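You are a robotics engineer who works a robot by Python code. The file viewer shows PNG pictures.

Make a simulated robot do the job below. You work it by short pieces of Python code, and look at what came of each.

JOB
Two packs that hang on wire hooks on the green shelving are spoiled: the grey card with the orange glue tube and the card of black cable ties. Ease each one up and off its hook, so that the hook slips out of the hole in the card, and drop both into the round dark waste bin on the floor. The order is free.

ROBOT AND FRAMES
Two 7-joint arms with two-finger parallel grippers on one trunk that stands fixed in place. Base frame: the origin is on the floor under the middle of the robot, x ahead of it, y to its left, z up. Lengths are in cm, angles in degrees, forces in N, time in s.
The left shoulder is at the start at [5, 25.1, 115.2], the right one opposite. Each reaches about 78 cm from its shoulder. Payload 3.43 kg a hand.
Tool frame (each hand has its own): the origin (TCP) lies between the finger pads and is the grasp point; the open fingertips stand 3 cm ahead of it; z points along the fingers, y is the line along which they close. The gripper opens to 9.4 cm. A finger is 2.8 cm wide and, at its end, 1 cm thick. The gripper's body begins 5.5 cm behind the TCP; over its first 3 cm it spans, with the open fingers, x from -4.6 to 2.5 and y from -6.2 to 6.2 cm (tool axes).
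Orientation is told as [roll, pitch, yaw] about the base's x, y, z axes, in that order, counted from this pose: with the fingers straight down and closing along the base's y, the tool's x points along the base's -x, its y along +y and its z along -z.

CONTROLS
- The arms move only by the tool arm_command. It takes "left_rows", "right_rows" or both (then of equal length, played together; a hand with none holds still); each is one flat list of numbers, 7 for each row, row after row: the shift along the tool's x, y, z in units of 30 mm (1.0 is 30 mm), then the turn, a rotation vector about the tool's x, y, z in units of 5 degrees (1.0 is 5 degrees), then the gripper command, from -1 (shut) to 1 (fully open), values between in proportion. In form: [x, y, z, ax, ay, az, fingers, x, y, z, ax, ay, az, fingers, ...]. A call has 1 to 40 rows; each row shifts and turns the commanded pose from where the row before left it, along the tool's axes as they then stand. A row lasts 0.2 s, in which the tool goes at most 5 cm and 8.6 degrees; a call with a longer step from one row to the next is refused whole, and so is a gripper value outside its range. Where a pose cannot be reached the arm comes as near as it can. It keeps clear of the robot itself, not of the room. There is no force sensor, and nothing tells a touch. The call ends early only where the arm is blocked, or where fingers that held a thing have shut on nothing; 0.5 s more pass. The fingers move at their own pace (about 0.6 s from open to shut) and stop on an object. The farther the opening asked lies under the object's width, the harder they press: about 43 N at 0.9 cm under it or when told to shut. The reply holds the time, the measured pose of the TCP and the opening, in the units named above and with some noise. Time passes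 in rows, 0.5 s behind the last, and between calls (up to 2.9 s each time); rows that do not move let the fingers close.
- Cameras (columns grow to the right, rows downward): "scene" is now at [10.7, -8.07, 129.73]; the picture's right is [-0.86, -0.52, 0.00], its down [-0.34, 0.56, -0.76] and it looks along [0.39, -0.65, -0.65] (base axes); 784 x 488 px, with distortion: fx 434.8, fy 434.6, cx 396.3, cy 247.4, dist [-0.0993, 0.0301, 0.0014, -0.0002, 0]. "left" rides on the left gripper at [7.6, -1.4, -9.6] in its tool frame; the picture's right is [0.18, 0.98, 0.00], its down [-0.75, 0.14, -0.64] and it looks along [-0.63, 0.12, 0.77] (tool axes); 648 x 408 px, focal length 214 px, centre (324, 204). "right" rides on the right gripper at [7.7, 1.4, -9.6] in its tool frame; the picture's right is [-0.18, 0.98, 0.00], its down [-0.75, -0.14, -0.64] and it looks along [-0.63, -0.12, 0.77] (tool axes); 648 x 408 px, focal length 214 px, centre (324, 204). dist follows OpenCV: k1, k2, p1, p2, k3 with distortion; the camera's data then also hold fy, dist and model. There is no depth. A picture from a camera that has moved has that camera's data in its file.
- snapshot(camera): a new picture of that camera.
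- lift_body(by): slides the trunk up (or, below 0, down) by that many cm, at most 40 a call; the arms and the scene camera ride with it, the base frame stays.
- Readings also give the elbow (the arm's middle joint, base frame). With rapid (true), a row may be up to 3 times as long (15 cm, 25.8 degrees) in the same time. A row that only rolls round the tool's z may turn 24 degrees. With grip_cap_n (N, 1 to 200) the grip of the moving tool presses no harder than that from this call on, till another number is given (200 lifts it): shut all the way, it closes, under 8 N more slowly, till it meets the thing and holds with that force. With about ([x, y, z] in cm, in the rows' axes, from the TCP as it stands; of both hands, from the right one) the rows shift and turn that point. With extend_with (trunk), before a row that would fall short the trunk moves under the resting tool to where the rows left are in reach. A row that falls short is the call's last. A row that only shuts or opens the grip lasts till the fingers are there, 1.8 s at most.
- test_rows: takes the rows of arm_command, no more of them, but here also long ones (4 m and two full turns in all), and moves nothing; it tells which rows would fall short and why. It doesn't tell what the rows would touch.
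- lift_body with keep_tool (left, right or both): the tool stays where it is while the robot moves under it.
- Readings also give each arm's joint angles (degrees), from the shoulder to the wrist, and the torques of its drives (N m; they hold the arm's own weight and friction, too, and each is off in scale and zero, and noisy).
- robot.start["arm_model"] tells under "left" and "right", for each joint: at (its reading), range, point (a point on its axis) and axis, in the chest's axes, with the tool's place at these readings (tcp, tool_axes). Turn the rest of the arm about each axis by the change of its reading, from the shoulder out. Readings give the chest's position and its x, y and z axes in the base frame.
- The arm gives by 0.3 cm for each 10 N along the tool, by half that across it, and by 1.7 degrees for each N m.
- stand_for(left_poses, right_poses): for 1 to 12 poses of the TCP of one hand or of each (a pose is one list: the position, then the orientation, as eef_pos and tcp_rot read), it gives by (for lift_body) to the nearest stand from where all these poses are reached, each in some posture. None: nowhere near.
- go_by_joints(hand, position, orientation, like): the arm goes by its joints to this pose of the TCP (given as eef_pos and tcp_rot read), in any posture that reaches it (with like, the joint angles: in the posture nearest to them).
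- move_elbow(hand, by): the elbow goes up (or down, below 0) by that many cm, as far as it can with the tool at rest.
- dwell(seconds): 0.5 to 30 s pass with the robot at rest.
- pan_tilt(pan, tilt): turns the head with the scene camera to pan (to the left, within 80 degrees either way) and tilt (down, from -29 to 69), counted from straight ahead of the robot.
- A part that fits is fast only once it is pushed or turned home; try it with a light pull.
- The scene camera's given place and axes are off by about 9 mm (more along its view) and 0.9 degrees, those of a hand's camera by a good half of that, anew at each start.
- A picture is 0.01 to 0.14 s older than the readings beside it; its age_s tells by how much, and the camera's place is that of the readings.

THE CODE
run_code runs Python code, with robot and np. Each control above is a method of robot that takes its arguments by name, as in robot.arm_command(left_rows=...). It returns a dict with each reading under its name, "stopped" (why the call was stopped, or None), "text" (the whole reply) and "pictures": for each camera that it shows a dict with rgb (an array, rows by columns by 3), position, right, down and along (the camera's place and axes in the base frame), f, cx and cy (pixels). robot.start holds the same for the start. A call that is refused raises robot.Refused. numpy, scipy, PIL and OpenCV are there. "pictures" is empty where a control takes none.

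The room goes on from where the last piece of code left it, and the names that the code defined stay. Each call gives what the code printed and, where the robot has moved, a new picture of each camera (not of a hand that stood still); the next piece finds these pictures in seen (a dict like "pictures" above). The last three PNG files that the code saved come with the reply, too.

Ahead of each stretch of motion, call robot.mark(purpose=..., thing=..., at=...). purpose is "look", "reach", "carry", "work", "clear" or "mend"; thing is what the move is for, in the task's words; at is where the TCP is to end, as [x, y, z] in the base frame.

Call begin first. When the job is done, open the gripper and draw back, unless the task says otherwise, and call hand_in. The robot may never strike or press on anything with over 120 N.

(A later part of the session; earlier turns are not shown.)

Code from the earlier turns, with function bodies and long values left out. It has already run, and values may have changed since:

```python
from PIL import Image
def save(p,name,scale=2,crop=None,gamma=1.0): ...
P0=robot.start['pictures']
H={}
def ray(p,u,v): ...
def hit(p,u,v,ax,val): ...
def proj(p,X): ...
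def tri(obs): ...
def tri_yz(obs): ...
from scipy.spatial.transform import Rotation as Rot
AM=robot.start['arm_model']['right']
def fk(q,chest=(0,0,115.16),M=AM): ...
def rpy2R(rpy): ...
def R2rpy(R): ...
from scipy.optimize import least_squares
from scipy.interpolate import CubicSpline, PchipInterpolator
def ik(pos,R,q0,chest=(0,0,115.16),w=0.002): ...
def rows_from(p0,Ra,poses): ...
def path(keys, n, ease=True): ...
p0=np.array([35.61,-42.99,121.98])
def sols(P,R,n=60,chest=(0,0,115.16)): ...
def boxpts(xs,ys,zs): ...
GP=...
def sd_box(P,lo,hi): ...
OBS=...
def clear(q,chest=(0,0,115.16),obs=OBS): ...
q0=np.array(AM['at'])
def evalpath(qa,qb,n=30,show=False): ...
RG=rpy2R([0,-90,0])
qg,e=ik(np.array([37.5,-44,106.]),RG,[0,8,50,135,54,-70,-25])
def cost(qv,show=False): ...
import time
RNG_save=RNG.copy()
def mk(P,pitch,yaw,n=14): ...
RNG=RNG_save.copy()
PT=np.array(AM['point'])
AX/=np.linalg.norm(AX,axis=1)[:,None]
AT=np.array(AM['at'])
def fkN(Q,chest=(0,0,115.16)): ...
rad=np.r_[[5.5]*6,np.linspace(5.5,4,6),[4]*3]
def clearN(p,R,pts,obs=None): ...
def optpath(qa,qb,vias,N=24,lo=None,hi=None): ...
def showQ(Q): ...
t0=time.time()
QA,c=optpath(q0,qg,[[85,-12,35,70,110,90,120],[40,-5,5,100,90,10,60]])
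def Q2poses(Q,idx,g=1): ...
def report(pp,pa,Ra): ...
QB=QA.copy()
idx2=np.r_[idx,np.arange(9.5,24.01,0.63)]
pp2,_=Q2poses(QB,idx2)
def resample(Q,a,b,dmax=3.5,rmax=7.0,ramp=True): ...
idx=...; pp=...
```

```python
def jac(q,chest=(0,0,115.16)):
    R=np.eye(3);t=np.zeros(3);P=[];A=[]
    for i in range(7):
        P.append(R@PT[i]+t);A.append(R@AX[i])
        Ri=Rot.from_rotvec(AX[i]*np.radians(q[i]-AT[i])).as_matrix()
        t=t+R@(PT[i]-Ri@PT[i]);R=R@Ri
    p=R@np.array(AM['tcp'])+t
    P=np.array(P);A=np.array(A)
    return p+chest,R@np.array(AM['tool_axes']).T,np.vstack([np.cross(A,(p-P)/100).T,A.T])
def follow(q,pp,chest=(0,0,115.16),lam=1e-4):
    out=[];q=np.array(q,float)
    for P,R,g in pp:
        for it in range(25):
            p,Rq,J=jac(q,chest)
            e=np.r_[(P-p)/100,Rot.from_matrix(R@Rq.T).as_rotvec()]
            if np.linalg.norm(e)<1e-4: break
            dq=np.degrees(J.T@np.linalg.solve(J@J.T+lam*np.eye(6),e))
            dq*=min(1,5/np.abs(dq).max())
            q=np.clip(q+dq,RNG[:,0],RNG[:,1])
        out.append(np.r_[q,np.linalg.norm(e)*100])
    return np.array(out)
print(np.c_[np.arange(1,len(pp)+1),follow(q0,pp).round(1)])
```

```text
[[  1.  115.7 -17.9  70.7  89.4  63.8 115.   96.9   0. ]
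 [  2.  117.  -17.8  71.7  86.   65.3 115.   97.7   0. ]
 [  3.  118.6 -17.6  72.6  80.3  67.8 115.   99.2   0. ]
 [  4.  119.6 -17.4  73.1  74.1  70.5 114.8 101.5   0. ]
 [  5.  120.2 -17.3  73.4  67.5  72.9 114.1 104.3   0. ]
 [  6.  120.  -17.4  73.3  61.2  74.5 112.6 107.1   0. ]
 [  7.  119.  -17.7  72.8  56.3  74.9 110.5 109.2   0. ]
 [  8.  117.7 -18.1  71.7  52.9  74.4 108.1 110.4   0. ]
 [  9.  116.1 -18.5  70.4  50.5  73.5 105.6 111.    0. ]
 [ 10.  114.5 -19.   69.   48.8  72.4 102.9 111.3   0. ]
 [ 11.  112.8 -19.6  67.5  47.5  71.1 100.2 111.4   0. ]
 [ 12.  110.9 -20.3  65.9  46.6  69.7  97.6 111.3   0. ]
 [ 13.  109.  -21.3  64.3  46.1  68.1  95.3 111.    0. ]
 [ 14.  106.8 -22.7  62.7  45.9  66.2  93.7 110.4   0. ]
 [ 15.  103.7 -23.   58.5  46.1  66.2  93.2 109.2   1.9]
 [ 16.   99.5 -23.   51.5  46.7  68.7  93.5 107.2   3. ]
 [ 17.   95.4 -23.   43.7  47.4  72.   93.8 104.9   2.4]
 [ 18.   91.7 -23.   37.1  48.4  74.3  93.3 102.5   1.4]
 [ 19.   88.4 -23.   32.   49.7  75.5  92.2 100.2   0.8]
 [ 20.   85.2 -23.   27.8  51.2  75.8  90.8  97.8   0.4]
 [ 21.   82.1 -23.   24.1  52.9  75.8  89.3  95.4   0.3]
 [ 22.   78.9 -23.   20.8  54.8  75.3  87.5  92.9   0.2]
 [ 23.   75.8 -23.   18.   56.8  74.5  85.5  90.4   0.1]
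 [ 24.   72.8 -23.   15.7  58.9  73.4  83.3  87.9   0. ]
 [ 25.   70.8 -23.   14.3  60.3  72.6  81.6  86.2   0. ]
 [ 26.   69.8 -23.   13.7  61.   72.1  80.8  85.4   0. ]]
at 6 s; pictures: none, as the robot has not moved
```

```python
def fkNA(Q,chest=(0,0,115.16)):
    n=len(Q);R=np.tile(np.eye(3),(n,1,1));t=np.zeros((n,3));pts=[];A=[]
    for i in range(7):
        pts.append(R@PT[i]+t+chest);A.append(R@AX[i])
        Ri=Rot.from_rotvec(np.outer(np.radians(Q[:,i]-AT[i]),AX[i])).as_matrix()
        t=t+np.einsum('nij,nj->ni',R,PT[i]-Ri@PT[i]);R=R@Ri
    return R@np.array(AM['tcp'])+t+chest,R@np.array(AM['tool_axes']).T,np.stack(pts,1),np.stack(A,1)
def nullN(Q):
    p,R,pts,A=fkNA(Q)
    J=np.concatenate([np.cross(A,(p[:,None]-pts)/30),A],2) # n,7,6
    n=np.stack([(-1)**i*np.linalg.det(np.delete(J,i,1)) for i in range(7)],1)
    return n/np.linalg.norm(n,axis=1)[:,None]
def optpath2(Q,Pend,Rend,nfev=60):
    N=len(Q)-1;s=np.linspace(0,1,N+1);qa=Q[0]
    need=np.minimum(np.minimum(0.5+25*s,7),4+14*(1-s))[:,None]*np.ones(len(OBS))
    need[:,2:5]=np.maximum(need[:,2:5],4)
    lo=np.tile(RNG[:,0]+5,(N,1));hi=np.tile(RNG[:,1]-4,(N,1));lo[:,1]=np.minimum(-17.8+14*s[1:]**2,-6);hi[:,5]=np.maximum(114.5-30*s[1:],110)
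    def f(x):
        Q=np.vstack([qa,x.reshape(-1,7)]);p,R,pts=fkN(Q)
        c=clearN(p,R,pts)
        Qm=(Q[1:]+Q[:-1])/2
        cm=clearN(*fkN(Qm))
        h=(nullN(Qm)*np.diff(Q,axis=0)).sum(1)
        dr=Rot.from_matrix(np.einsum('nij,nkj->nik',R[1:],R[:-1])).as_rotvec()
        return np.r_[np.diff(p,axis=0).ravel(),18*dr.ravel(),0.08*np.diff(Q,axis=0).ravel(),0.3*np.diff(Q,2,axis=0).ravel(),1.5*np.diff(p,2,axis=0).ravel(),
                     5*np.maximum(0,need-c).ravel(),5*np.maximum(0,(need[1:]+need[:-1])/2-cm).ravel(),5*h,
                     20*(p[-1]-Pend),600*Rot.from_matrix(R[-1]@Rend.T).as_rotvec(),1.0*(Q[-1,0]-5)]
    r=least_squares(f,np.clip(Q[1:],lo+.01,hi-.01).ravel(),bounds=(lo.ravel(),hi.ravel()),max_nfev=nfev)
    return np.vstack([qa,r.x.reshape(-1,7)]),r.cost
t0=time.time()
PRE=np.array([38.5,-44.5,106.])
QC,c=optpath2(QB,PRE,RG);print(c,time.time()-t0);showQ(QC)
```

```text
533.1144518502167 30.407716035842896
0 [115. -18.  70.  91.  63. 115.  97.] [ 35.6 -43.  122. ] [-0. -0. -1.] cam [-1.  0.  0.] elb [ 31. -18. 128.] 0.5
1 [115. -18.  68.  73.  66. 113. 103.] [ 42.3 -42.2 126.1] [-0.01 -0.2  -0.98] cam [-1.  -0.2  0. ] elb [ 31. -18. 128.] 1.0
2 [114. -18.  65.  57.  63. 112. 106.] [ 46.5 -40.5 128.8] [-0.09 -0.43 -0.9 ] cam [-0.9 -0.2  0.2] elb [ 31. -18. 128.] 2.6
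3 [111. -17.  61.  44.  57. 110. 106.] [ 49.  -39.3 130.6] [-0.18 -0.66 -0.73] cam [-0.9 -0.2  0.4] elb [ 32. -18. 127.] 3.9
4 [108. -17.  55.  35.  49. 108. 104.] [ 50.8 -38.6 132. ] [-0.25 -0.83 -0.49] cam [-0.8 -0.1  0.6] elb [ 32. -18. 125.] 4.7
5 [102. -17.  49.  32.  40. 104.  99.] [ 52.1 -38.  133.1] [-0.3  -0.93 -0.21] cam [-0.7  0.   0.8] elb [ 33. -18. 123.] 6.0
6 [ 95. -17.  42.  33.  31.  98.  94.] [ 53.3 -37.5 134.1] [-0.32 -0.94  0.1 ] cam [-0.5  0.3  0.8] elb [ 34. -18. 119.] 7.7
7 [ 87. -17.  36.  39.  23.  88.  89.] [ 54.2 -36.8 134.8] [-0.3  -0.87  0.39] cam [-0.3  0.5  0.8] elb [ 34. -18. 115.] 7.2
8 [ 78. -16.  30.  50.  15.  75.  86.] [ 55.  -36.1 135.4] [-0.22 -0.75  0.63] cam [-0.2  0.7  0.7] elb [ 34. -18. 111.] 7.1
9 [ 68. -16.  25.  63.   9.  58.  84.] [ 55.3 -35.2 135.6] [-0.07 -0.6   0.8 ] cam [-0.1  0.8  0.6] elb [ 32. -18. 106.] 7.1
10 [ 59. -15.  20.  78.   5.  39.  83.] [ 55.3 -34.1 135.3] [ 0.13 -0.47  0.87] cam [0.  0.9 0.5] elb [ 31. -18. 102.] 7.0
11 [ 51. -15.  17.  93.   2.  17.  82.] [ 54.7 -32.7 134.7] [ 0.35 -0.36  0.86] cam [0.1 0.9 0.3] elb [ 29. -18.  98.] 7.7
12 [ 46. -14.  13. 107.   0.  -5.  80.] [ 53.8 -31.3 133.7] [ 0.57 -0.27  0.78] cam [0.1 1.  0.2] elb [ 27. -18.  96.] 7.3
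13 [ 43. -14.  11. 118.  -1. -28.  78.] [ 52.5 -30.  132.4] [ 0.75 -0.2   0.63] cam [0.1 1.  0.1] elb [ 26. -18.  95.] 7.0
14 [ 43. -12.  10. 126.  -1. -49.  76.] [ 50.9 -29.1 130.5] [ 0.88 -0.14  0.46] cam [0.1 1.  0.1] elb [ 26. -19.  95.] 7.1
15 [ 42.  -8.  11. 133.   4. -67.  74.] [ 49.1 -28.9 128.2] [ 0.95 -0.05  0.3 ] cam [ 0.1  1.  -0. ] elb [ 26. -21.  95.] 7.4
16 [ 41.  -2.  15. 137.  16. -79.  71.] [ 47.2 -29.1 125.5] [0.98 0.08 0.18] cam [-0.1  1.  -0.1] elb [ 26. -25.  94.] 7.8
17 [ 37.   4.  21. 139.  32. -85.  66.] [ 45.3 -29.6 122.6] [0.97 0.21 0.1 ] cam [-0.2  1.  -0.2] elb [ 24. -28.  93.] 8.2
18 [ 30.   7.  29. 140.  49. -87.  57.] [ 43.2 -30.4 119.4] [0.94 0.34 0.06] cam [-0.3  0.9 -0.3] elb [ 21. -30.  91.] 7.3
19 [ 22.   8.  38. 140.  64. -85.  44.] [ 40.9 -31.6 116.2] [0.9  0.43 0.06] cam [-0.4  0.8 -0.4] elb [ 17. -30.  89.] 6.8
20 [ 14.   8.  47. 140.  75. -85.  29.] [ 38.2 -33.5 113.4] [0.89 0.46 0.05] cam [-0.3  0.7 -0.6] elb [ 14. -31.  87.] 6.3
21 [  8.   7.  54. 140.  81. -86.  12.] [ 35.8 -35.9 110.9] [0.9  0.43 0.03] cam [-0.3  0.6 -0.7] elb [ 10. -30.  86.] 6.2
22 [  4.   5.  59. 140.  80. -84.  -4.] [ 34.7 -38.7 108.9] [0.95 0.32 0.01] cam [-0.1  0.5 -0.9] elb [  8. -30.  86.] 5.0
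23 [  3.   3.  59. 139.  71. -78. -21.] [ 35.6 -41.8 107.4] [ 0.99  0.15 -0.01] cam [-0.   0.2 -1. ] elb [  7. -28.  86.] 4.8
24 [  3.   2.  54. 136.  60. -68. -36.] [ 38.5 -44.5 106. ] [ 1.  0. -0.] cam [-0.  0. -1.] elb [  8. -28.  86.] 4.0
len 72.99393087870672
at 6 s; pictures: none, as the robot has not moved
```

```python
def optpath2(Q,Pend,Rend,nfev=60,wr=40):
    N=len(Q)-1;s=np.linspace(0,1,N+1);qa=Q[0]
    need=np.minimum(np.minimum(0.5+30*s,8),4+14*(1-s))[:,None]*np.ones(len(OBS))
    need[:,2:5]=np.maximum(need[:,2:5],4)
    lo=np.tile(RNG[:,0]+5,(N,1));hi=np.tile(RNG[:,1]-4,(N,1));lo[:,1]=np.minimum(-17.8+14*s[1:]**2,-6);hi[:,5]=np.maximum(114.5-30*s[1:],110);lo[:,3]=28
    def f(x):
        Q=np.vstack([qa,x.reshape(-1,7)]);p,R,pts=fkN(Q)
        c=clearN(p,R,pts)
        Qm=(Q[1:]+Q[:-1])/2
        cm=clearN(*fkN(Qm))
        h=(nullN(Qm)*np.diff(Q,axis=0)).sum(1)
        dr=Rot.from_matrix(np.einsum('nij,nkj->nik',R[1:],R[:-1])).as_rotvec()
        return np.r_[np.diff(p,axis=0).ravel(),wr*dr.ravel(),0.08*np.diff(Q,axis=0).ravel(),0.3*np.diff(Q,2,axis=0).ravel(),1.5*np.diff(p,2,axis=0).ravel(),
                     5*np.maximum(0,need-c).ravel(),5*np.maximum(0,(need[1:]+need[:-1])/2-cm).ravel(),5*h,
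                     20*(p[-1]-Pend),1000*Rot.from_matrix(R[-1]@Rend.T).as_rotvec(),1.0*(Q[-1,0]-5)]
    r=least_squares(f,np.clip(Q[1:],lo+.01,hi-.01).ravel(),bounds=(lo.ravel(),hi.ravel()),max_nfev=nfev)
    return np.vstack([qa,r.x.reshape(-1,7)]),r.cost
def totrot(Q):
    p,R,_=fkN(Q);return np.degrees(Rot.from_matrix(np.einsum('nij,nkj->nik',R[1:],R[:-1])).magnitude()).sum()
K=np.array([q0,[108,-17,60,40,75,70,90],[75,-12,45,40,80,0,40],[30,-12,35,90,70,-40,0],qg],float)
Qi=PchipInterpolator(np.linspace(0,1,5),K)(np.linspace(0,1,25))
QD,c=optpath2(Qi,PRE,RG,80);print(c,totrot(QC),totrot(QD));showQ(QD)
```

```text
5226.541668023146 352.59545988728144 386.40516936183286
0 [115. -18.  70.  91.  63. 115.  97.] [ 35.6 -43.  122. ] [-0. -0. -1.] cam [-1.  0.  0.] elb [ 31. -18. 128.] 0.5
1 [118. -18.  69.  76.  75. 112. 104.] [ 43.6 -42.  126.7] [ 0.18 -0.12 -0.98] cam [-1.  -0.2 -0.2] elb [ 30. -18. 129.] 1.4
2 [118. -18.  68.  64.  82. 106. 103.] [ 49.7 -40.3 129.7] [ 0.3  -0.24 -0.92] cam [-0.9 -0.4 -0.2] elb [ 30. -18. 129.] 3.0
3 [117. -17.  66.  56.  84.  99.  96.] [ 53.8 -39.5 131.7] [ 0.37 -0.37 -0.85] cam [-0.8 -0.6 -0.1] elb [ 30. -18. 129.] 4.3
4 [116. -17.  62.  51.  84.  95.  85.] [ 55.5 -39.4 133.3] [ 0.39 -0.49 -0.78] cam [-0.7 -0.7  0.1] elb [ 31. -18. 129.] 5.1
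5 [117. -17.  59.  47.  81.  97.  75.] [ 54.7 -38.4 135.2] [ 0.34 -0.56 -0.75] cam [-0.5 -0.8  0.3] elb [ 30. -18. 129.] 6.9
6 [118. -17.  58.  36.  83.  95.  67.] [ 58.  -34.6 136.4] [ 0.41 -0.59 -0.7 ] cam [-0.3 -0.8  0.5] elb [ 30. -18. 130.] 4.9
7 [108. -17.  58.  35.  92.  66.  60.] [ 69.2 -33.4 131.7] [ 0.7  -0.53 -0.48] cam [-0.1 -0.7  0.7] elb [ 32. -18. 125.] 4.6
8 [ 98. -16.  52.  36.  92.  41.  67.] [ 74.9 -33.4 130.3] [ 0.83 -0.53 -0.14] cam [-0.3 -0.6  0.7] elb [ 34. -18. 120.] 5.0
9 [ 89. -15.  44.  36.  89.  25.  68.] [ 77.3 -31.5 128.6] [ 0.88 -0.47  0.08] cam [-0.3 -0.4  0.9] elb [ 34. -19. 116.] 5.3
10 [ 83. -14.  39.  37.  85.  14.  66.] [ 78.6 -29.7 125.6] [ 0.91 -0.36  0.2 ] cam [-0.3 -0.2  0.9] elb [ 34. -19. 113.] 7.3
11 [ 79. -13.  37.  38.  83.   7.  58.] [ 79.2 -29.1 123.3] [ 0.93 -0.28  0.25] cam [-0.3  0.   1. ] elb [ 34. -20. 111.] 7.7
12 [ 76. -13.  43.  38.  77.  -5.  48.] [ 79.6 -28.8 120.7] [ 0.94 -0.16  0.29] cam [-0.2  0.2  0.9] elb [ 34. -20. 110.] 7.7
13 [ 70. -12.  39.  44.  78. -13.  40.] [ 78.6 -28.2 117.8] [ 0.94 -0.07  0.33] cam [-0.3  0.4  0.9] elb [ 33. -20. 106.] 8.0
14 [ 62. -12.  37.  51.  81. -22.  30.] [ 76.6 -27.8 114.8] [0.92 0.03 0.38] cam [-0.3  0.6  0.7] elb [ 32. -20. 103.] 7.9
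15 [ 55. -12.  35.  58.  82. -30.  20.] [ 73.9 -27.5 112.5] [0.9  0.11 0.42] cam [-0.4  0.7  0.6] elb [ 30. -20. 100.] 8.1
16 [ 48. -12.  32.  67.  82. -36.  13.] [ 70.7 -27.2 110.8] [0.88 0.2  0.44] cam [-0.4  0.9  0.3] elb [ 28. -20.  97.] 8.0
17 [ 41. -11.  29.  77.  80. -42.   7.] [ 67.1 -26.9 109.6] [0.86 0.28 0.43] cam [-0.4  0.9  0.1] elb [ 26. -21.  94.] 8.3
18 [ 33. -10.  27.  87.  78. -46.   3.] [ 63.2 -26.5 108.7] [0.85 0.34 0.4 ] cam [-0.3  0.9 -0.1] elb [ 23. -21.  92.] 7.5
19 [ 26.  -9.  25.  98.  75. -49.  -1.] [ 58.9 -26.1 107.8] [0.84 0.39 0.37] cam [-0.3  0.9 -0.3] elb [ 19. -21.  89.] 7.1
20 [ 17.  -8.  24. 109.  74. -51.  -5.] [ 54.2 -26.3 107.1] [0.85 0.41 0.33] cam [-0.2  0.9 -0.5] elb [ 16. -22.  87.] 7.4
21 [ 13.   2.  28. 115.  76. -58.  -9.] [ 50.3 -30.7 106.4] [0.86 0.46 0.21] cam [-0.2  0.7 -0.7] elb [ 13. -27.  87.] 1.7
22 [  7.  10.  43. 119.  69. -54. -19.] [ 45.9 -44.8 105.9] [0.99 0.12 0.13] cam [ 0.1  0.4 -0.9] elb [ 10. -32.  86.] 1.5
23 [ -1.  11.  48. 126.  66. -55. -25.] [ 41.5 -46.6 105.9] [1.   0.03 0.06] cam [ 0.1  0.2 -1. ] elb [  6. -32.  86.] 3.4
24 [ -7.  10.  49. 135.  62. -57. -28.] [ 38.5 -44.6 106. ] [ 1. -0.  0.] cam [ 0.  0. -1.] elb [  3. -32.  86.] 4.0
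len 121.20286612432886
at 6 s; pictures: none, as the robot has not moved
```

```python
RU=RG@Rot.from_euler('z',180,degrees=True).as_matrix()
Qi=QC.copy();Qi[:,6]=np.linspace(96.6,144,25)
PRE=np.array([38.5,-44.5,104.])
QE,c=optpath2(Qi,PRE,RU,80,wr=25);print(c,totrot(QE));showQ(QE)
```

```text
589.1189557866536 258.0878824806591
0 [115. -18.  70.  91.  63. 115.  97.] [ 35.6 -43.  122. ] [-0. -0. -1.] cam [-1.  0.  0.] elb [ 31. -18. 128.] 0.5
1 [115. -18.  68.  74.  69. 113. 111.] [ 42.6 -42.2 126.1] [ 0.03 -0.19 -0.98] cam [-1. -0. -0.] elb [ 31. -18. 128.] 1.2
2 [115. -18.  64.  58.  69. 112. 122.] [ 47.1 -40.2 129.3] [ 0.01 -0.39 -0.92] cam [-1. -0.  0.] elb [ 31. -18. 128.] 3.0
3 [114. -18.  60.  47.  66. 108. 129.] [ 50.1 -38.8 131.9] [-0.  -0.6 -0.8] cam [-1. -0.  0.] elb [ 31. -18. 128.] 4.4
4 [112. -17.  55.  38.  62. 104. 133.] [ 52.3 -38.1 134.1] [-0.01 -0.78 -0.62] cam [-1.  -0.   0.1] elb [ 31. -18. 127.] 5.6
5 [110. -17.  49.  32.  56.  99. 135.] [ 54.  -37.7 136.2] [-0.02 -0.92 -0.4 ] cam [-1.  -0.   0.1] elb [ 32. -18. 126.] 6.9
6 [106. -17.  43.  30.  51.  93. 136.] [ 55.5 -37.3 138. ] [-0.03 -0.99 -0.16] cam [-1.   0.   0.1] elb [ 32. -18. 124.] 8.5
7 [101. -17.  36.  32.  45.  85. 137.] [ 56.6 -37.  139.8] [-0.03 -0.99  0.1 ] cam [-1.   0.   0.1] elb [ 33. -18. 122.] 9.1
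8 [ 94. -16.  30.  38.  39.  76. 137.] [ 57.3 -36.5 141.4] [-0.02 -0.94  0.34] cam [-1.   0.1  0.1] elb [ 34. -18. 119.] 8.3
9 [ 87. -16.  24.  48.  35.  63. 137.] [ 57.4 -35.9 142.7] [ 0.01 -0.84  0.54] cam [-1.   0.1  0.2] elb [ 34. -18. 115.] 8.1
10 [ 79. -15.  20.  62.  33.  48. 136.] [ 56.7 -35.3 143.6] [ 0.09 -0.72  0.69] cam [-1.   0.1  0.2] elb [ 34. -18. 111.] 8.1
11 [ 71. -15.  18.  76.  33.  30. 134.] [ 55.2 -34.9 144.1] [ 0.2  -0.58  0.79] cam [-1.   0.   0.3] elb [ 33. -18. 108.] 8.2
12 [ 65. -14.  18.  91.  35.  11. 132.] [ 53.1 -34.5 144.1] [ 0.32 -0.43  0.84] cam [-0.9  0.   0.4] elb [ 32. -18. 105.] 8.6
13 [ 61. -14.  19. 103.  36.  -8. 133.] [ 50.7 -34.  143.5] [ 0.43 -0.27  0.86] cam [-0.9  0.   0.4] elb [ 31. -19. 103.] 8.3
14 [ 57. -13.  21. 114.  35. -26. 136.] [ 48.1 -33.4 141.9] [ 0.53 -0.12  0.84] cam [-0.8 -0.   0.5] elb [ 30. -19. 101.] 8.0
15 [ 53. -12.  23. 124.  36. -40. 141.] [ 45.6 -32.6 139.3] [ 0.62 -0.01  0.79] cam [-0.8 -0.1  0.6] elb [ 29. -20.  99.] 8.6
16 [ 47. -10.  26. 132.  41. -51. 146.] [ 43.3 -31.9 136. ] [0.68 0.09 0.73] cam [-0.7 -0.1  0.7] elb [ 28. -21.  96.] 8.5
17 [ 40.  -7.  29. 137.  51. -57. 147.] [ 41.2 -31.4 132.2] [0.71 0.19 0.68] cam [-0.7 -0.1  0.7] elb [ 25. -23.  93.] 8.1
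18 [ 31.  -4.  34. 140.  64. -60. 145.] [ 39.5 -31.5 128. ] [0.73 0.28 0.62] cam [-0.6 -0.1  0.8] elb [ 22. -24.  91.] 7.4
19 [ 23.  -3.  41. 140.  77. -62. 138.] [ 38.3 -32.5 123.4] [0.74 0.34 0.57] cam [-0.6 -0.1  0.8] elb [ 18. -25.  88.] 7.0
20 [ 14.  -4.  48. 140.  86. -65. 132.] [ 36.7 -34.1 118.8] [0.78 0.35 0.51] cam [-0.5 -0.1  0.8] elb [ 14. -24.  87.] 6.6
21 [  8.  -6.  54. 140.  89. -68. 127.] [ 35.3 -36.  114.4] [0.85 0.31 0.43] cam [-0.4 -0.   0.9] elb [ 10. -24.  86.] 5.7
22 [  3.  -6.  58. 140.  85. -68. 128.] [ 34.9 -38.7 110.7] [0.93 0.21 0.31] cam [-0.3  0.   0.9] elb [  8. -24.  85.] 5.1
23 [  2.  -5.  58. 138.  75. -68. 132.] [ 35.9 -41.7 107.3] [0.98 0.09 0.15] cam [-0.2  0.   1. ] elb [  7. -24.  85.] 4.6
24 [  4.  -2.  55. 134.  62. -69. 138.] [ 38.5 -44.5 104. ] [1. 0. 0.] cam [-0.  0.  1.] elb [  8. -26.  85.] 4.0
len 88.5787117279074
at 6 s; pictures: none, as the robot has not moved
```

```python
print('sil2',[hit(H['d'],u,v,1,-46.5).round(1) for u,v in [(163,247),(200,239),(185,360),(147,358)]],'beam2',hit(H['d'],400,207,1,-49.7))
print('ties',[hit(H['c'],u,v,1,-46.5).round(1) for u,v in [(610+210/6,265/6),(610+408/6,477/6)]])
idx=resample(QE,0,24,3.6,7.8);pp,Qs=Q2poses(QE,idx);print(len(pp))
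F=follow(q0,pp)
for i in range(len(pp)):
    G=pp[i][0]+GP@pp[i][1].T
    print(i+1,idx[i].round(1),pp[i][0].round(1),F[i].round(0),G[:,1].min().round(1),{k:round(float(v),1) for k,v in clear(F[i,:7]).items() if v<6})
if len(pp)<=40: print(robot.test_rows(right_rows=rows_from(p0,rpy2R([0,0,0]),pp))['text'])
```

```text
sil2 [array([ 93.6, -46.5, 160.8]), array([ 80.3, -46.5, 160.2]), array([ 80.8, -46.5, 139.6]), array([ 94.3, -46.5, 139.8])] beam2 [ 40.1  -49.7  158.42]
ties [array([ 64.2, -46.5,  96. ]), array([ 55.7, -46.5,  95.9])]
40
1 0.1 [ 36.7 -43.1 122.5] [115. -18.  70.  89.  64. 115.  99.   0.] -49.3 {'upper': 0.4}
2 0.4 [ 38.7 -43.  123.7] [115. -18.  69.  84.  66. 114. 103.   0.] -49.1 {'upper': 0.6, 'cards': 4.4}
3 0.8 [ 41.7 -42.5 125.5] [115. -18.  68.  76.  69. 114. 109.   0.] -48.7 {'upper': 1.0, 'cards': 3.4, 'hook1': 5.9}
4 1.4 [ 44.5 -41.4 127.4] [115. -18.  66.  68.  69. 113. 116.   0.] -47.8 {'upper': 1.9, 'cards': 5.5, 'hook1': 4.8}
5 2.0 [ 47.  -40.2 129.2] [115. -18.  64.  59.  69. 112. 122.   0.] -46.7 {'upper': 3.0, 'hook1': 4.7}
6 2.5 [ 48.8 -39.4 130.7] [114. -18.  62.  52.  68. 110. 126.   0.] -45.9 {'upper': 3.8, 'hook1': 5.3}
7 3.1 [ 50.3 -38.8 132. ] [114. -18.  59.  46.  66. 108. 129.   0.] -45.2 {'upper': 4.5, 'hook1': 5.7}
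8 3.6 [ 51.5 -38.3 133.2] [113. -17.  57.  41.  64. 106. 131.   0.] -44.6 {'upper': 5.1}
9 4.1 [ 52.5 -38.  134.3] [112. -17.  54.  37.  61. 103. 133.   0.] -44.0 {'upper': 5.7}
10 4.6 [ 53.4 -37.8 135.4] [111. -17.  51.  34.  59. 101. 134.   0.] -43.3 {}
11 5.1 [ 54.2 -37.6 136.4] [109. -17.  48.  32.  56.  98. 135.   0.] -42.6 {}
12 5.6 [ 55.  -37.4 137.4] [107. -17.  45.  31.  53.  95. 136.   0.] -41.8 {}
13 6.2 [ 55.7 -37.3 138.3] [105. -17.  42.  30.  50.  91. 136.   0.] -41.0 {}
14 6.7 [ 56.3 -37.1 139.3] [103. -17.  38.  31.  47.  88. 137.   0.] -40.2 {}
15 7.2 [ 56.8 -36.9 140.2] [100. -17.  35.  33.  43.  83. 137.   0.] -40.8 {}
16 7.7 [ 57.2 -36.6 141. ] [ 96. -16.  32.  36.  40.  78. 137.   0.] -41.2 {}
17 8.3 [ 57.4 -36.3 141.8] [ 92. -16.  28.  40.  38.  72. 137.   0.] -41.5 {}
18 8.9 [ 57.5 -35.9 142.6] [ 88. -16.  25.  46.  35.  65. 137.   0.] -41.6 {}
19 9.5 [ 57.2 -35.6 143.2] [ 83. -16.  22.  54.  33.  56. 137.   0.] -41.6 {}
20 10.2 [ 56.5 -35.3 143.8] [ 77. -15.  19.  64.  33.  45. 136.   0.] -41.6 {}
21 10.8 [ 55.5 -35.  144.1] [ 72. -15.  18.  74.  33.  33. 135.   0.] -41.5 {}
22 11.5 [ 54.2 -34.8 144.2] [ 68. -15.  17.  84.  34.  21. 133.   0.] -41.3 {}
23 12.2 [ 52.7 -34.5 144.1] [ 64. -14.  18.  93.  35.   8. 133.   0.] -41.0 {}
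24 12.8 [ 51.1 -34.1 143.7] [ 61. -14.  19. 101.  35.  -5. 133.   0.] -40.6 {}
25 13.5 [ 49.3 -33.7 142.8] [ 59. -13.  20. 109.  35. -18. 134.   0.] -40.0 {}
26 14.3 [ 47.2 -33.1 141.1] [ 56. -13.  22. 118.  35. -31. 138.   0.] -39.3 {}
27 15.2 [ 45.  -32.5 138.6] [ 52. -12.  24. 126.  37. -43. 142.   0.] -38.9 {}
28 16.1 [ 43.1 -31.8 135.7] [ 47. -10.  26. 132.  42. -52. 146.   0.] -39.4 {}
29 16.9 [ 41.4 -31.4 132.6] [ 41.  -7.  29. 137.  50. -57. 147.   0.] -40.0 {}
30 17.7 [ 40.  -31.4 129.4] [ 34.  -5.  33. 139.  59. -59. 146.   0.] -40.7 {}
31 18.4 [ 39.  -31.8 126. ] [ 27.  -3.  37. 140.  70. -61. 142.   0.] -41.7 {}
32 19.1 [ 38.1 -32.7 122.7] [ 21.  -3.  42. 140.  78. -63. 137.   0.] -42.9 {}
33 19.8 [ 37.  -33.8 119.5] [ 15.  -4.  46. 140.  85. -64. 133.   0.] -44.0 {}
34 20.5 [ 35.9 -35.  116.4] [ 10.  -5.  51. 140.  89. -66. 129.   0.] -45.0 {}
35 21.3 [ 35.1 -36.7 113.4] [  6.  -6.  55. 140.  89. -68. 127.   0.] -46.1 {'upper': 5.5, 'cards': 5.5}
36 22.0 [ 34.8 -38.6 110.7] [  2.  -6.  58. 140.  86. -68. 128.   0.] -47.4 {'upper': 5.2, 'cards': 5.2}
37 22.6 [ 35.3 -40.6 108.5] [  1.  -5.  58. 139.  79. -67. 130.   0.] -48.5 {'upper': 5.0, 'cards': 5.0}
38 23.3 [ 36.5 -42.6 106.3] [  1.  -4.  57. 137.  71. -67. 134.   0.] -49.7 {'upper': 4.6, 'cards': 4.4}
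39 23.8 [ 37.8 -43.9 104.7] [  2.  -3.  56. 135.  65. -67. 137.   0.] -50.4 {'upper': 4.8, 'cards': 4.1}
40 24.0 [ 38.5 -44.5 104. ] [  3.  -2.  55. 134.  62. -68. 139.   0.] -50.7 {'upper': 5.1, 'cards': 4.0}
every row is in reach
at 6 s; pictures: scene
```

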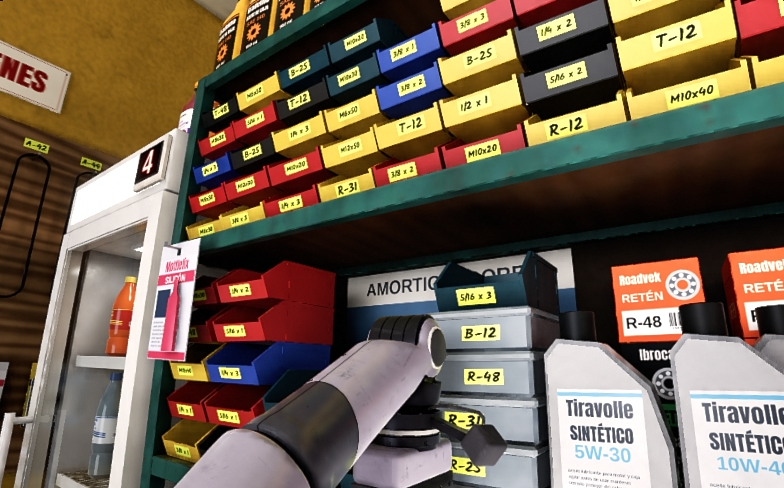

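```python
pr=P0['right'];Rs=rpy2R([0,0,-0.1])
CAM={'pos':Rs.T@(pr['position']-p0),'right':Rs.T@pr['right'],'down':Rs.T@pr['down'],'along':Rs.T@pr['along']}
def camat(P,R): return {'position':P+R@CAM['pos'],'right':R@CAM['right'],'down':R@CAM['down'],'along':R@CAM['along'],'f':214.4,'cx':324.,'cy':204.}
for i in range(3,16):
    c=camat(*pp[i][:2]);print(i+1,proj(c,[49.7,-43,119.5]).round(0),proj(c,[62,-43,119.5]).round(0),c['position'].round(0))
print(hit(H['a'],22,219.5,1,-46.5))
```

```text
4 [338. 185.] [349. 256.] [ 37. -38. 136.]
5 [340. 154.] [350. 234.] [ 39. -35. 138.]
6 [351. 131.] [357. 218.] [ 41. -33. 139.]
7 [367. 111.] [369. 204.] [ 43. -32. 139.]
8 [389.  95.] [384. 195.] [ 44. -31. 140.]
9 [415.  81.] [402. 188.] [ 45. -29. 140.]
10 [447.  69.] [423. 184.] [ 46. -29. 140.]
11 [486.  58.] [448. 183.] [ 47. -28. 139.]
12 [533.  48.] [475. 185.] [ 48. -27. 139.]
13 [592.  39.] [508. 191.] [ 48. -27. 139.]
14 [671.  30.] [545. 202.] [ 49. -27. 139.]
15 [782.  21.] [590. 219.] [ 49. -27. 138.]
16 [957.  13.] [644. 245.] [ 50. -27. 138.]
[ 56.54 -46.5  120.79]
at 6 s; pictures: none, as the robot has not moved
```

```python
CMD={'p':p0.copy(),'R':rpy2R([0,0,0]),'g':1}
LAST={}
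def go(poses,**kw):
    rows=rows_from(CMD['p'],CMD['R'],poses)
    r=robot.arm_command(right_rows=rows,**kw)
    CMD['p'],CMD['R'],CMD['g']=np.array(poses[-1][0],float),poses[-1][1],poses[-1][2]
    LAST['r']=r
    Rm=rpy2R(r['right_tcp_rot'])
    print('stopped',r['stopped'],'t',r['time'],'pos',r['right_eef_pos'],'err',(np.array(r['right_eef_pos'])-CMD['p']).round(2),'roterr',np.degrees(Rot.from_matrix(Rm@CMD['R'].T).as_rotvec()).round(1),'open',r['right_opening'])
    print('q',r['right_joint angles'],'elbow',r['right_elbow'],'chest',r['chest position'],'tq',r['right_joint torques'])
    if 'short' in r['text']: print(r['text'])
    return r
def gcmd(cm): return 2*cm/9.4-1
WAY=[(P+np.array([0,0.2 if i<4 else (0.1 if i==4 else 0),0]),R,gcmd(7)) for i,(P,R,g) in enumerate(pp)]
robot.mark(purpose='reach',thing='grey card with the orange glue tube',at=[48.2,-45.8,104])
r=go(WAY[:7])
W1=r['pictures']
W1r=robot.snapshot(camera='right')['pictures']['right']
save(W1r,'w1.png',5,crop=(280,60,460,260),gamma=0.8)
```

```text
stopped None t 7.9 pos [50.35, -38.79, 132.1] err [ 0.1  -0.01  0.07] roterr [-0.  -0.1 -0.2] open 7.0
q [114.5, -18.3, 62.0, 46.3, 63.5, 106.8, 129.8] elbow [30.82, -17.33, 128.03] chest [0.1, 0.02, 115.27] tq [19.16, 0.06, -4.15, 1.98, -0.46, -0.9, 0.02]
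at 8 s; pictures: scene, right, w1.png
```

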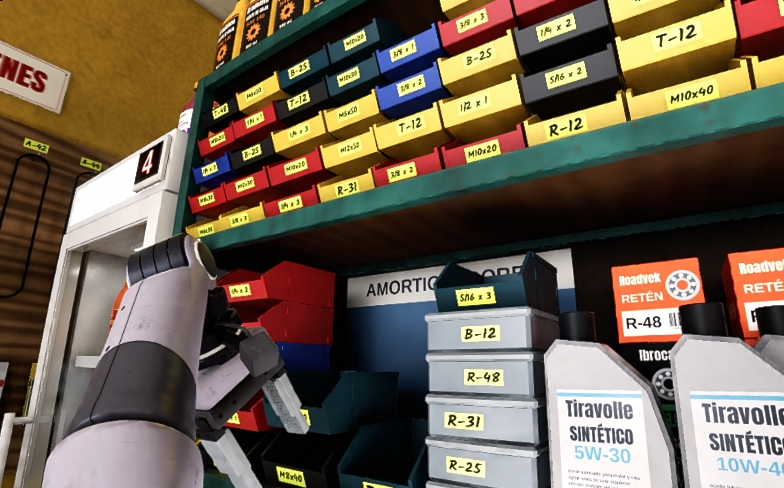

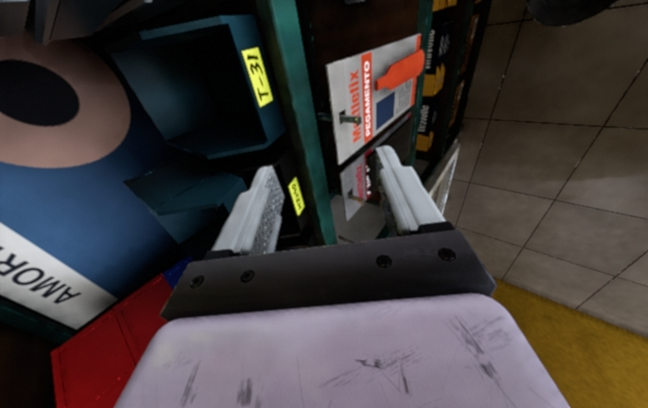

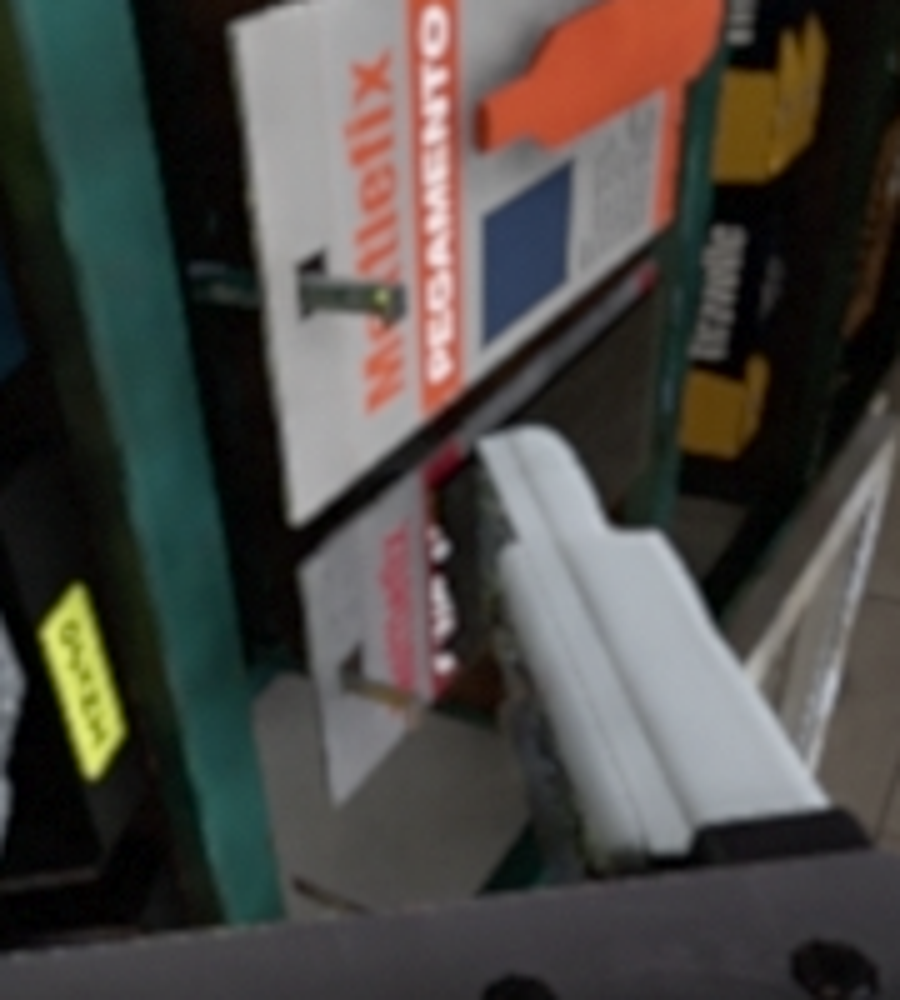

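```python
t=robot.test_rows(right_rows=rows_from(CMD['p'],CMD['R'],WAY[7:]))['text'];print(t)
print(follow(LAST['r']['right_joint angles'],WAY[7:])[[5,10,15,22,-1]].round(0))
if t.startswith('every'):
    r=go(WAY[7:30])
```

```text
every row is in reach
[[106. -17.  45.  30.  47.  91. 137.   0.]
 [ 88. -17.  28.  46.  32.  64. 138.   0.]
 [ 65. -15.  18.  93.  30.   8. 136.   0.]
 [ 32.  -2.  31. 139.  59. -56. 148.   0.]
 [ -0.   1.  53. 134.  63. -64. 141.   0.]]
stopped None t 12.9 pos [40.21, -31.58, 129.21] err [ 0.23 -0.21 -0.18] roterr [-0.1 -0.2 -0.1] open 7.0
q [34.1, -5.9, 33.2, 139.2, 60.2, -59.7, 144.3] elbow [22.92, -23.18, 91.3] chest [-0.08, 0.05, 115.25] tq [12.16, 1.95, -2.2, 2.85, 0.24, 0.95, 0.08]
at 13 s; pictures: scene, right
```

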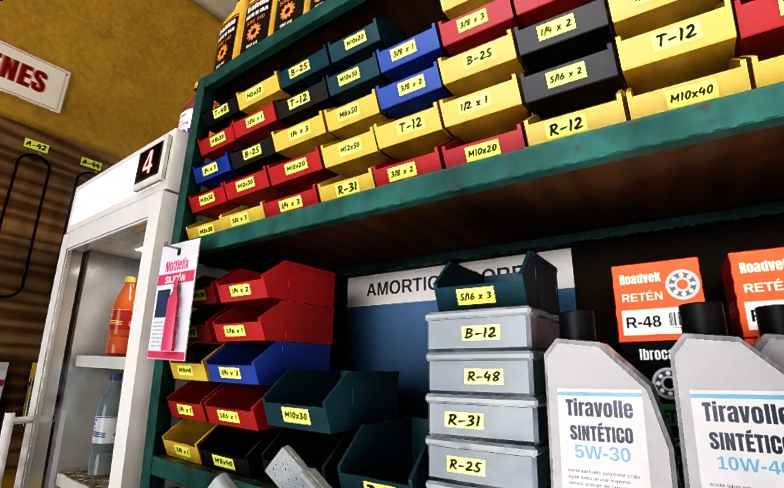

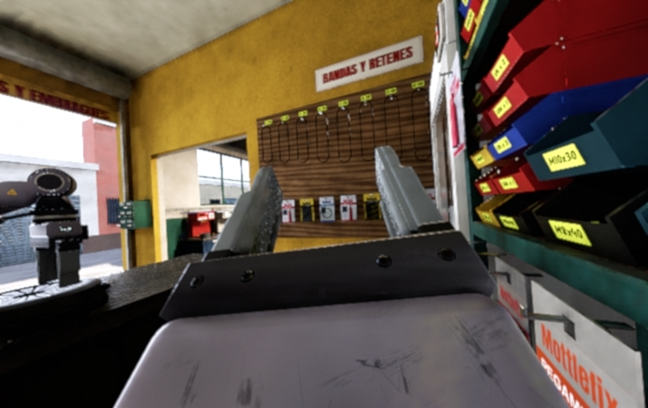

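```python
def avgsnap(cam,n=6):
    ps=[robot.snapshot(camera=cam)['pictures'][cam] for _ in range(n)]
    p=dict(ps[-1]);p['rgb']=np.mean([x['rgb'] for x in ps],0).round().astype(np.uint8)
    for k in ('position','right','down','along'): p[k]=np.mean([x[k] for x in ps],0)
    return p
from PIL import ImageDraw
def zoom(p,name,crop,scale=8,gamma=0.8,step=10,marks=()):
    a=p['rgb'][crop[1]:crop[3],crop[0]:crop[2]]
    a=(255*(a/255.)**gamma).astype(np.uint8)
    im=Image.fromarray(a).resize((a.shape[1]*scale,a.shape[0]*scale),Image.BICUBIC);d=ImageDraw.Draw(im)
    for u in range(-(-crop[0]//step)*step,crop[2],step):
        x=(u-crop[0]+.5)*scale;d.line([x,0,x,8],fill=(255,255,0));d.text((x+2,8),str(u),fill=(255,255,0))
    for v in range(-(-crop[1]//step)*step,crop[3],step):
        y=(v-crop[1]+.5)*scale;d.line([0,y,8,y],fill=(255,255,0));d.text((10,y-5),str(v),fill=(255,255,0))
    for X in marks:
        u,v=proj(p,X);x=(u-crop[0]+.5)*scale;y=(v-crop[1]+.5)*scale;d.ellipse([x-3,y-3,x+3,y+3],outline=(0,255,255))
    im.save(name)
W2r=avgsnap('right')
zoom(W2r,'w2.png',(480,240,648,408),7)
zoom(W1r,'w1.png',(310,20,440,230),6)
print(W2r['position'])
```

```text
[ 28.65 -36.26 128.94]
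at 13 s; pictures: w2.png, w1.png
```

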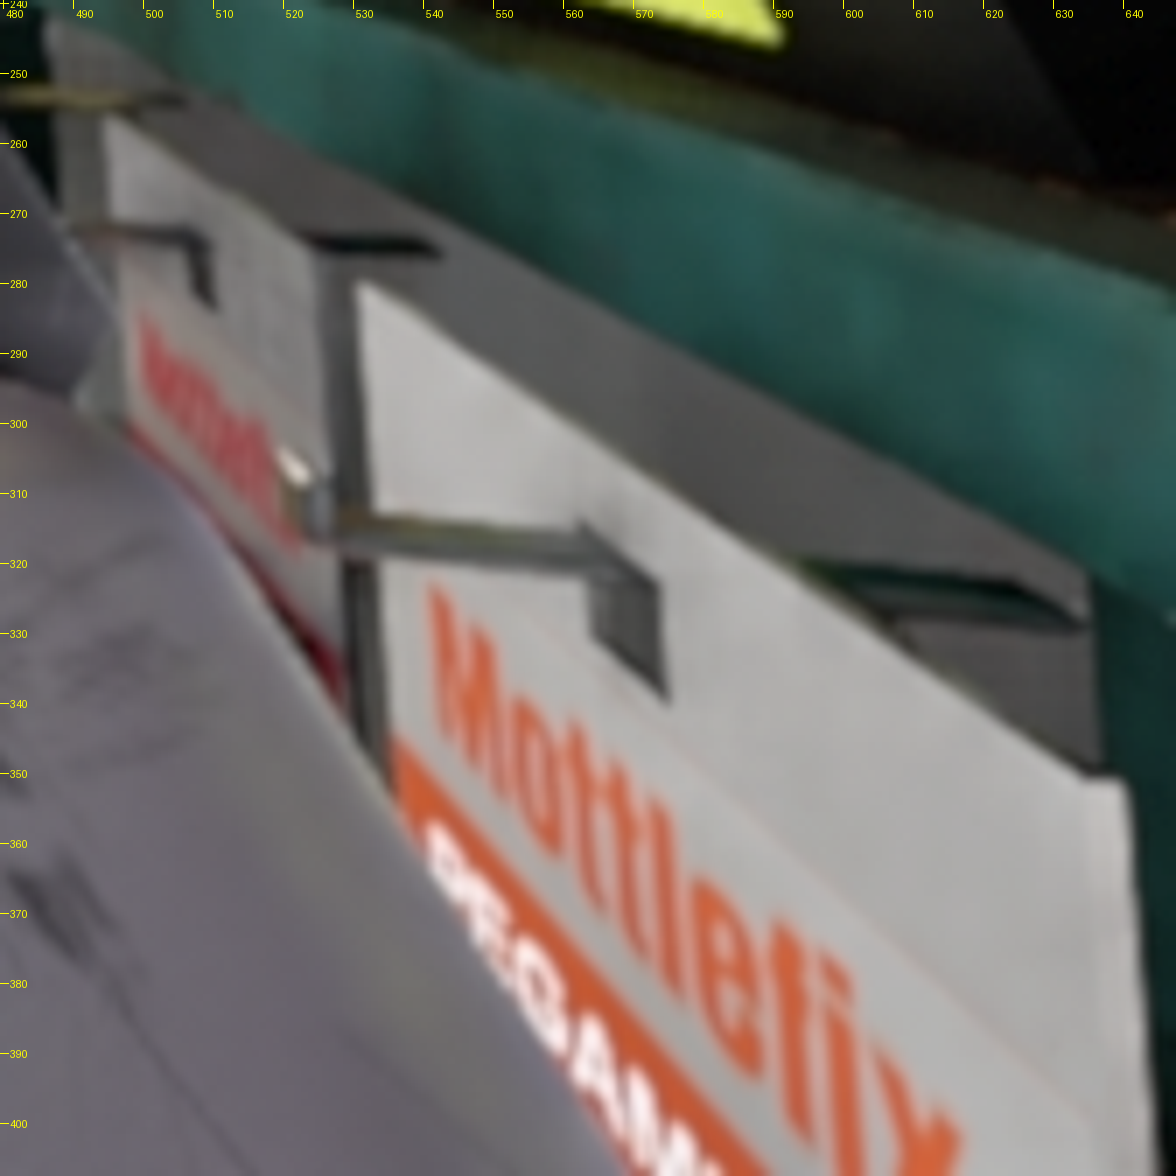

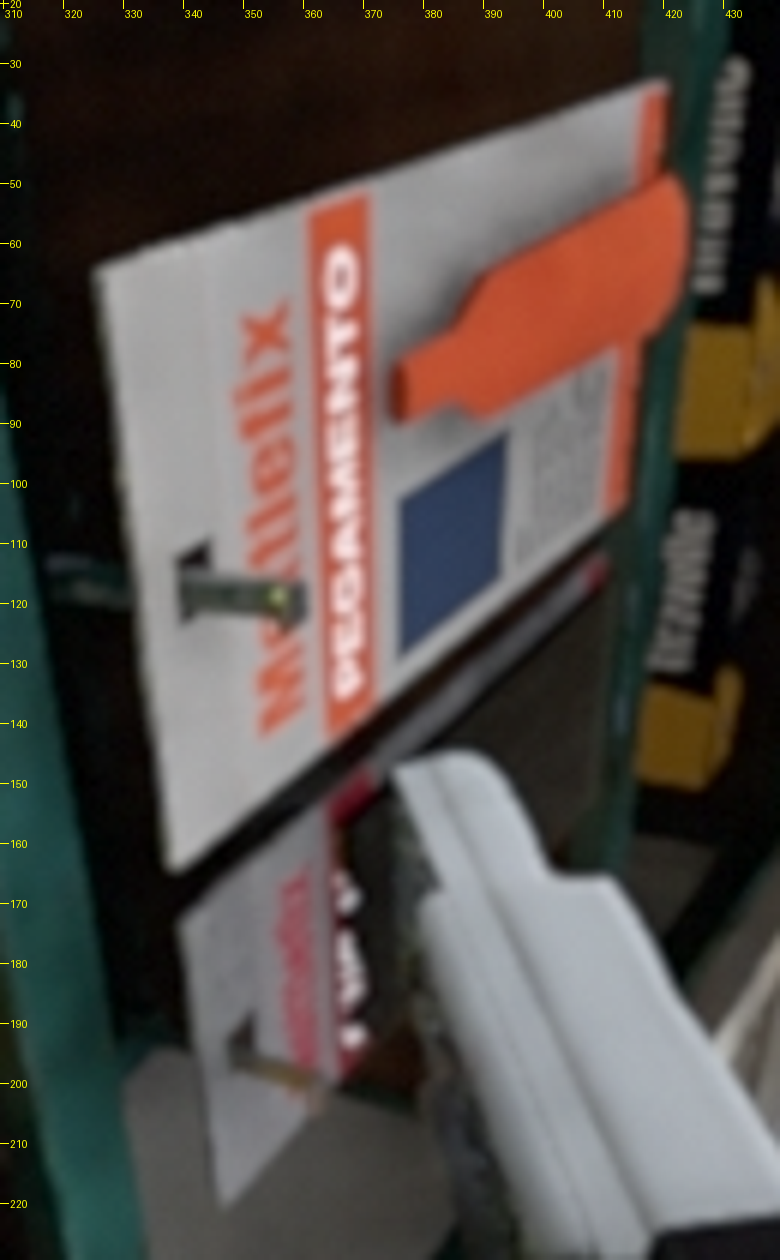

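```python
def T(name,obs):
    X,e=tri(obs);print(name,X.round(2),np.round(e,2));return X
T('top near',[(W1r,325,64.5),(W2r,640.5,351)])
T('top far',[(W1r,337.7,165.3),(W2r,530.3,279.5)])
T('hole near bottom',[(W1r,344.5,109.3),(W2r,575.3,340)])
T('hole near top',[(W1r,338.7,112),(W2r,574,323)])
T('hole far top',[(W1r,339.7,124),(W2r,562.3,314)])
T('tip top',[(W1r,356.3,119),(W2r,521.5,306.5)])
T('bottom near',[(W1r,421,32.5),(P0['right'],314.5,151)])
T('stripe top far',[(W1r,363.5,144),(W2r,535,344)])
T('ties top near',[(W1r,339,173),(W2r,524,274)])
T('ties top far',[(W1r,346.5,221),(W2r,494.5,255.5)])
T('ties hole nb',[(W1r,351.7,188.5),(W2r,510.3,284.5)])
for n,u,v in [('rod root low',634,329.5),('rod low at card',564,321.7),('rod low at tip',523,317.3),('tip top near',523,308.5),('tip inner',526,309)]:
    print(n,hit(W2r,u,v,0,49.6).round(2))
```

```text
top near [ 45.36 -46.99 120.24] [0.04 0.04]
top far [ 56.25 -46.84 120.29] [0.14 0.14]
hole near bottom [ 50.21 -46.86 117.86] [0.06 0.06]
hole near top [ 50.07 -46.77 119.17] [0.04 0.04]
hole far top [ 51.41 -46.78 119.18] [0.06 0.06]
tip top [ 50.34 -43.95 119.94] [0.13 0.13]
bottom near [ 45.66 -46.96  94.56] [0.15 0.15]
stripe top far [ 56.3  -46.91 113.78] [0.12 0.12]
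ties top near [ 57.23 -46.69 120.49] [0.09 0.09]
ties top far [ 66.11 -46.67 120.25] [0.04 0.04]
ties hole nb [ 61.53 -46.84 117.81] [0.07 0.07]
rod root low [ 49.6  -49.43 119.39]
rod low at card [ 49.6  -45.97 119.38]
rod low at tip [ 49.6  -43.62 119.35]
tip top near [ 49.6  -43.66 120.04]
tip inner [ 49.6  -43.84 120.02]
at 13 s; pictures: none, as the robot has not moved
```

```python
print('tube',[hit(W1r,u,v,1,-46.2).round(1) for u,v in [(389,66),(390,89),(421,48.5),(375,84.5)]])
END=np.array([39.8,-46.2,105.3]);d=END-WAY[-1][0]
tail=[(P+d*((i+1)/10)**2,R,g) for i,(P,R,g) in enumerate(WAY[30:])]
tail[-1]=(END,RU,tail[-1][2])
t=robot.test_rows(right_rows=rows_from(CMD['p'],CMD['R'],tail))['text'];print(t)
F=follow(LAST['r']['right_joint angles'],tail);print([round(min(clear(f[:7]).values()),1) for f in F])
if t.startswith('every'):
    r=go(tail)
    robot.pan_tilt(pan=-42,tilt=24)
    W3r=avgsnap('right');W3s=avgsnap('scene')
    zoom(W3r,'w3r.png',(230,0,430,260),4)
    u,v=proj(W3s,[54,-46,117]).astype(int)
    zoom(W3s,'w3s.png',(u-70,v-45,u+80,v+65),8)
```

```text
tube [array([ 47.8, -46.2, 108. ]), array([ 50.7, -46.2, 107.5]), array([ 47.6, -46.2,  96.4]), array([ 49.1, -46.2, 111.9])]
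every row is in reach
[np.float64(7.3), np.float64(6.7), np.float64(6.4), np.float64(5.8), np.float64(5.0), np.float64(4.5), np.float64(3.9), np.float64(3.2), np.float64(3.5), np.float64(3.7)]
stopped None t 15.7 pos [39.72, -46.19, 105.39] err [-0.08  0.01  0.09] roterr [ 0.  -0.2  0.1] open 7.0
q [3.0, 5.0, 52.9, 130.4, 62.0, -64.9, 142.8] elbow [7.5, -29.26, 85.76] chest [-0.05, -0.01, 115.28] tq [6.15, 5.67, -0.28, 5.25, 0.44, 1.02, 0.11]
at 17 s; pictures: scene, right, w3r.png, w3s.png
```

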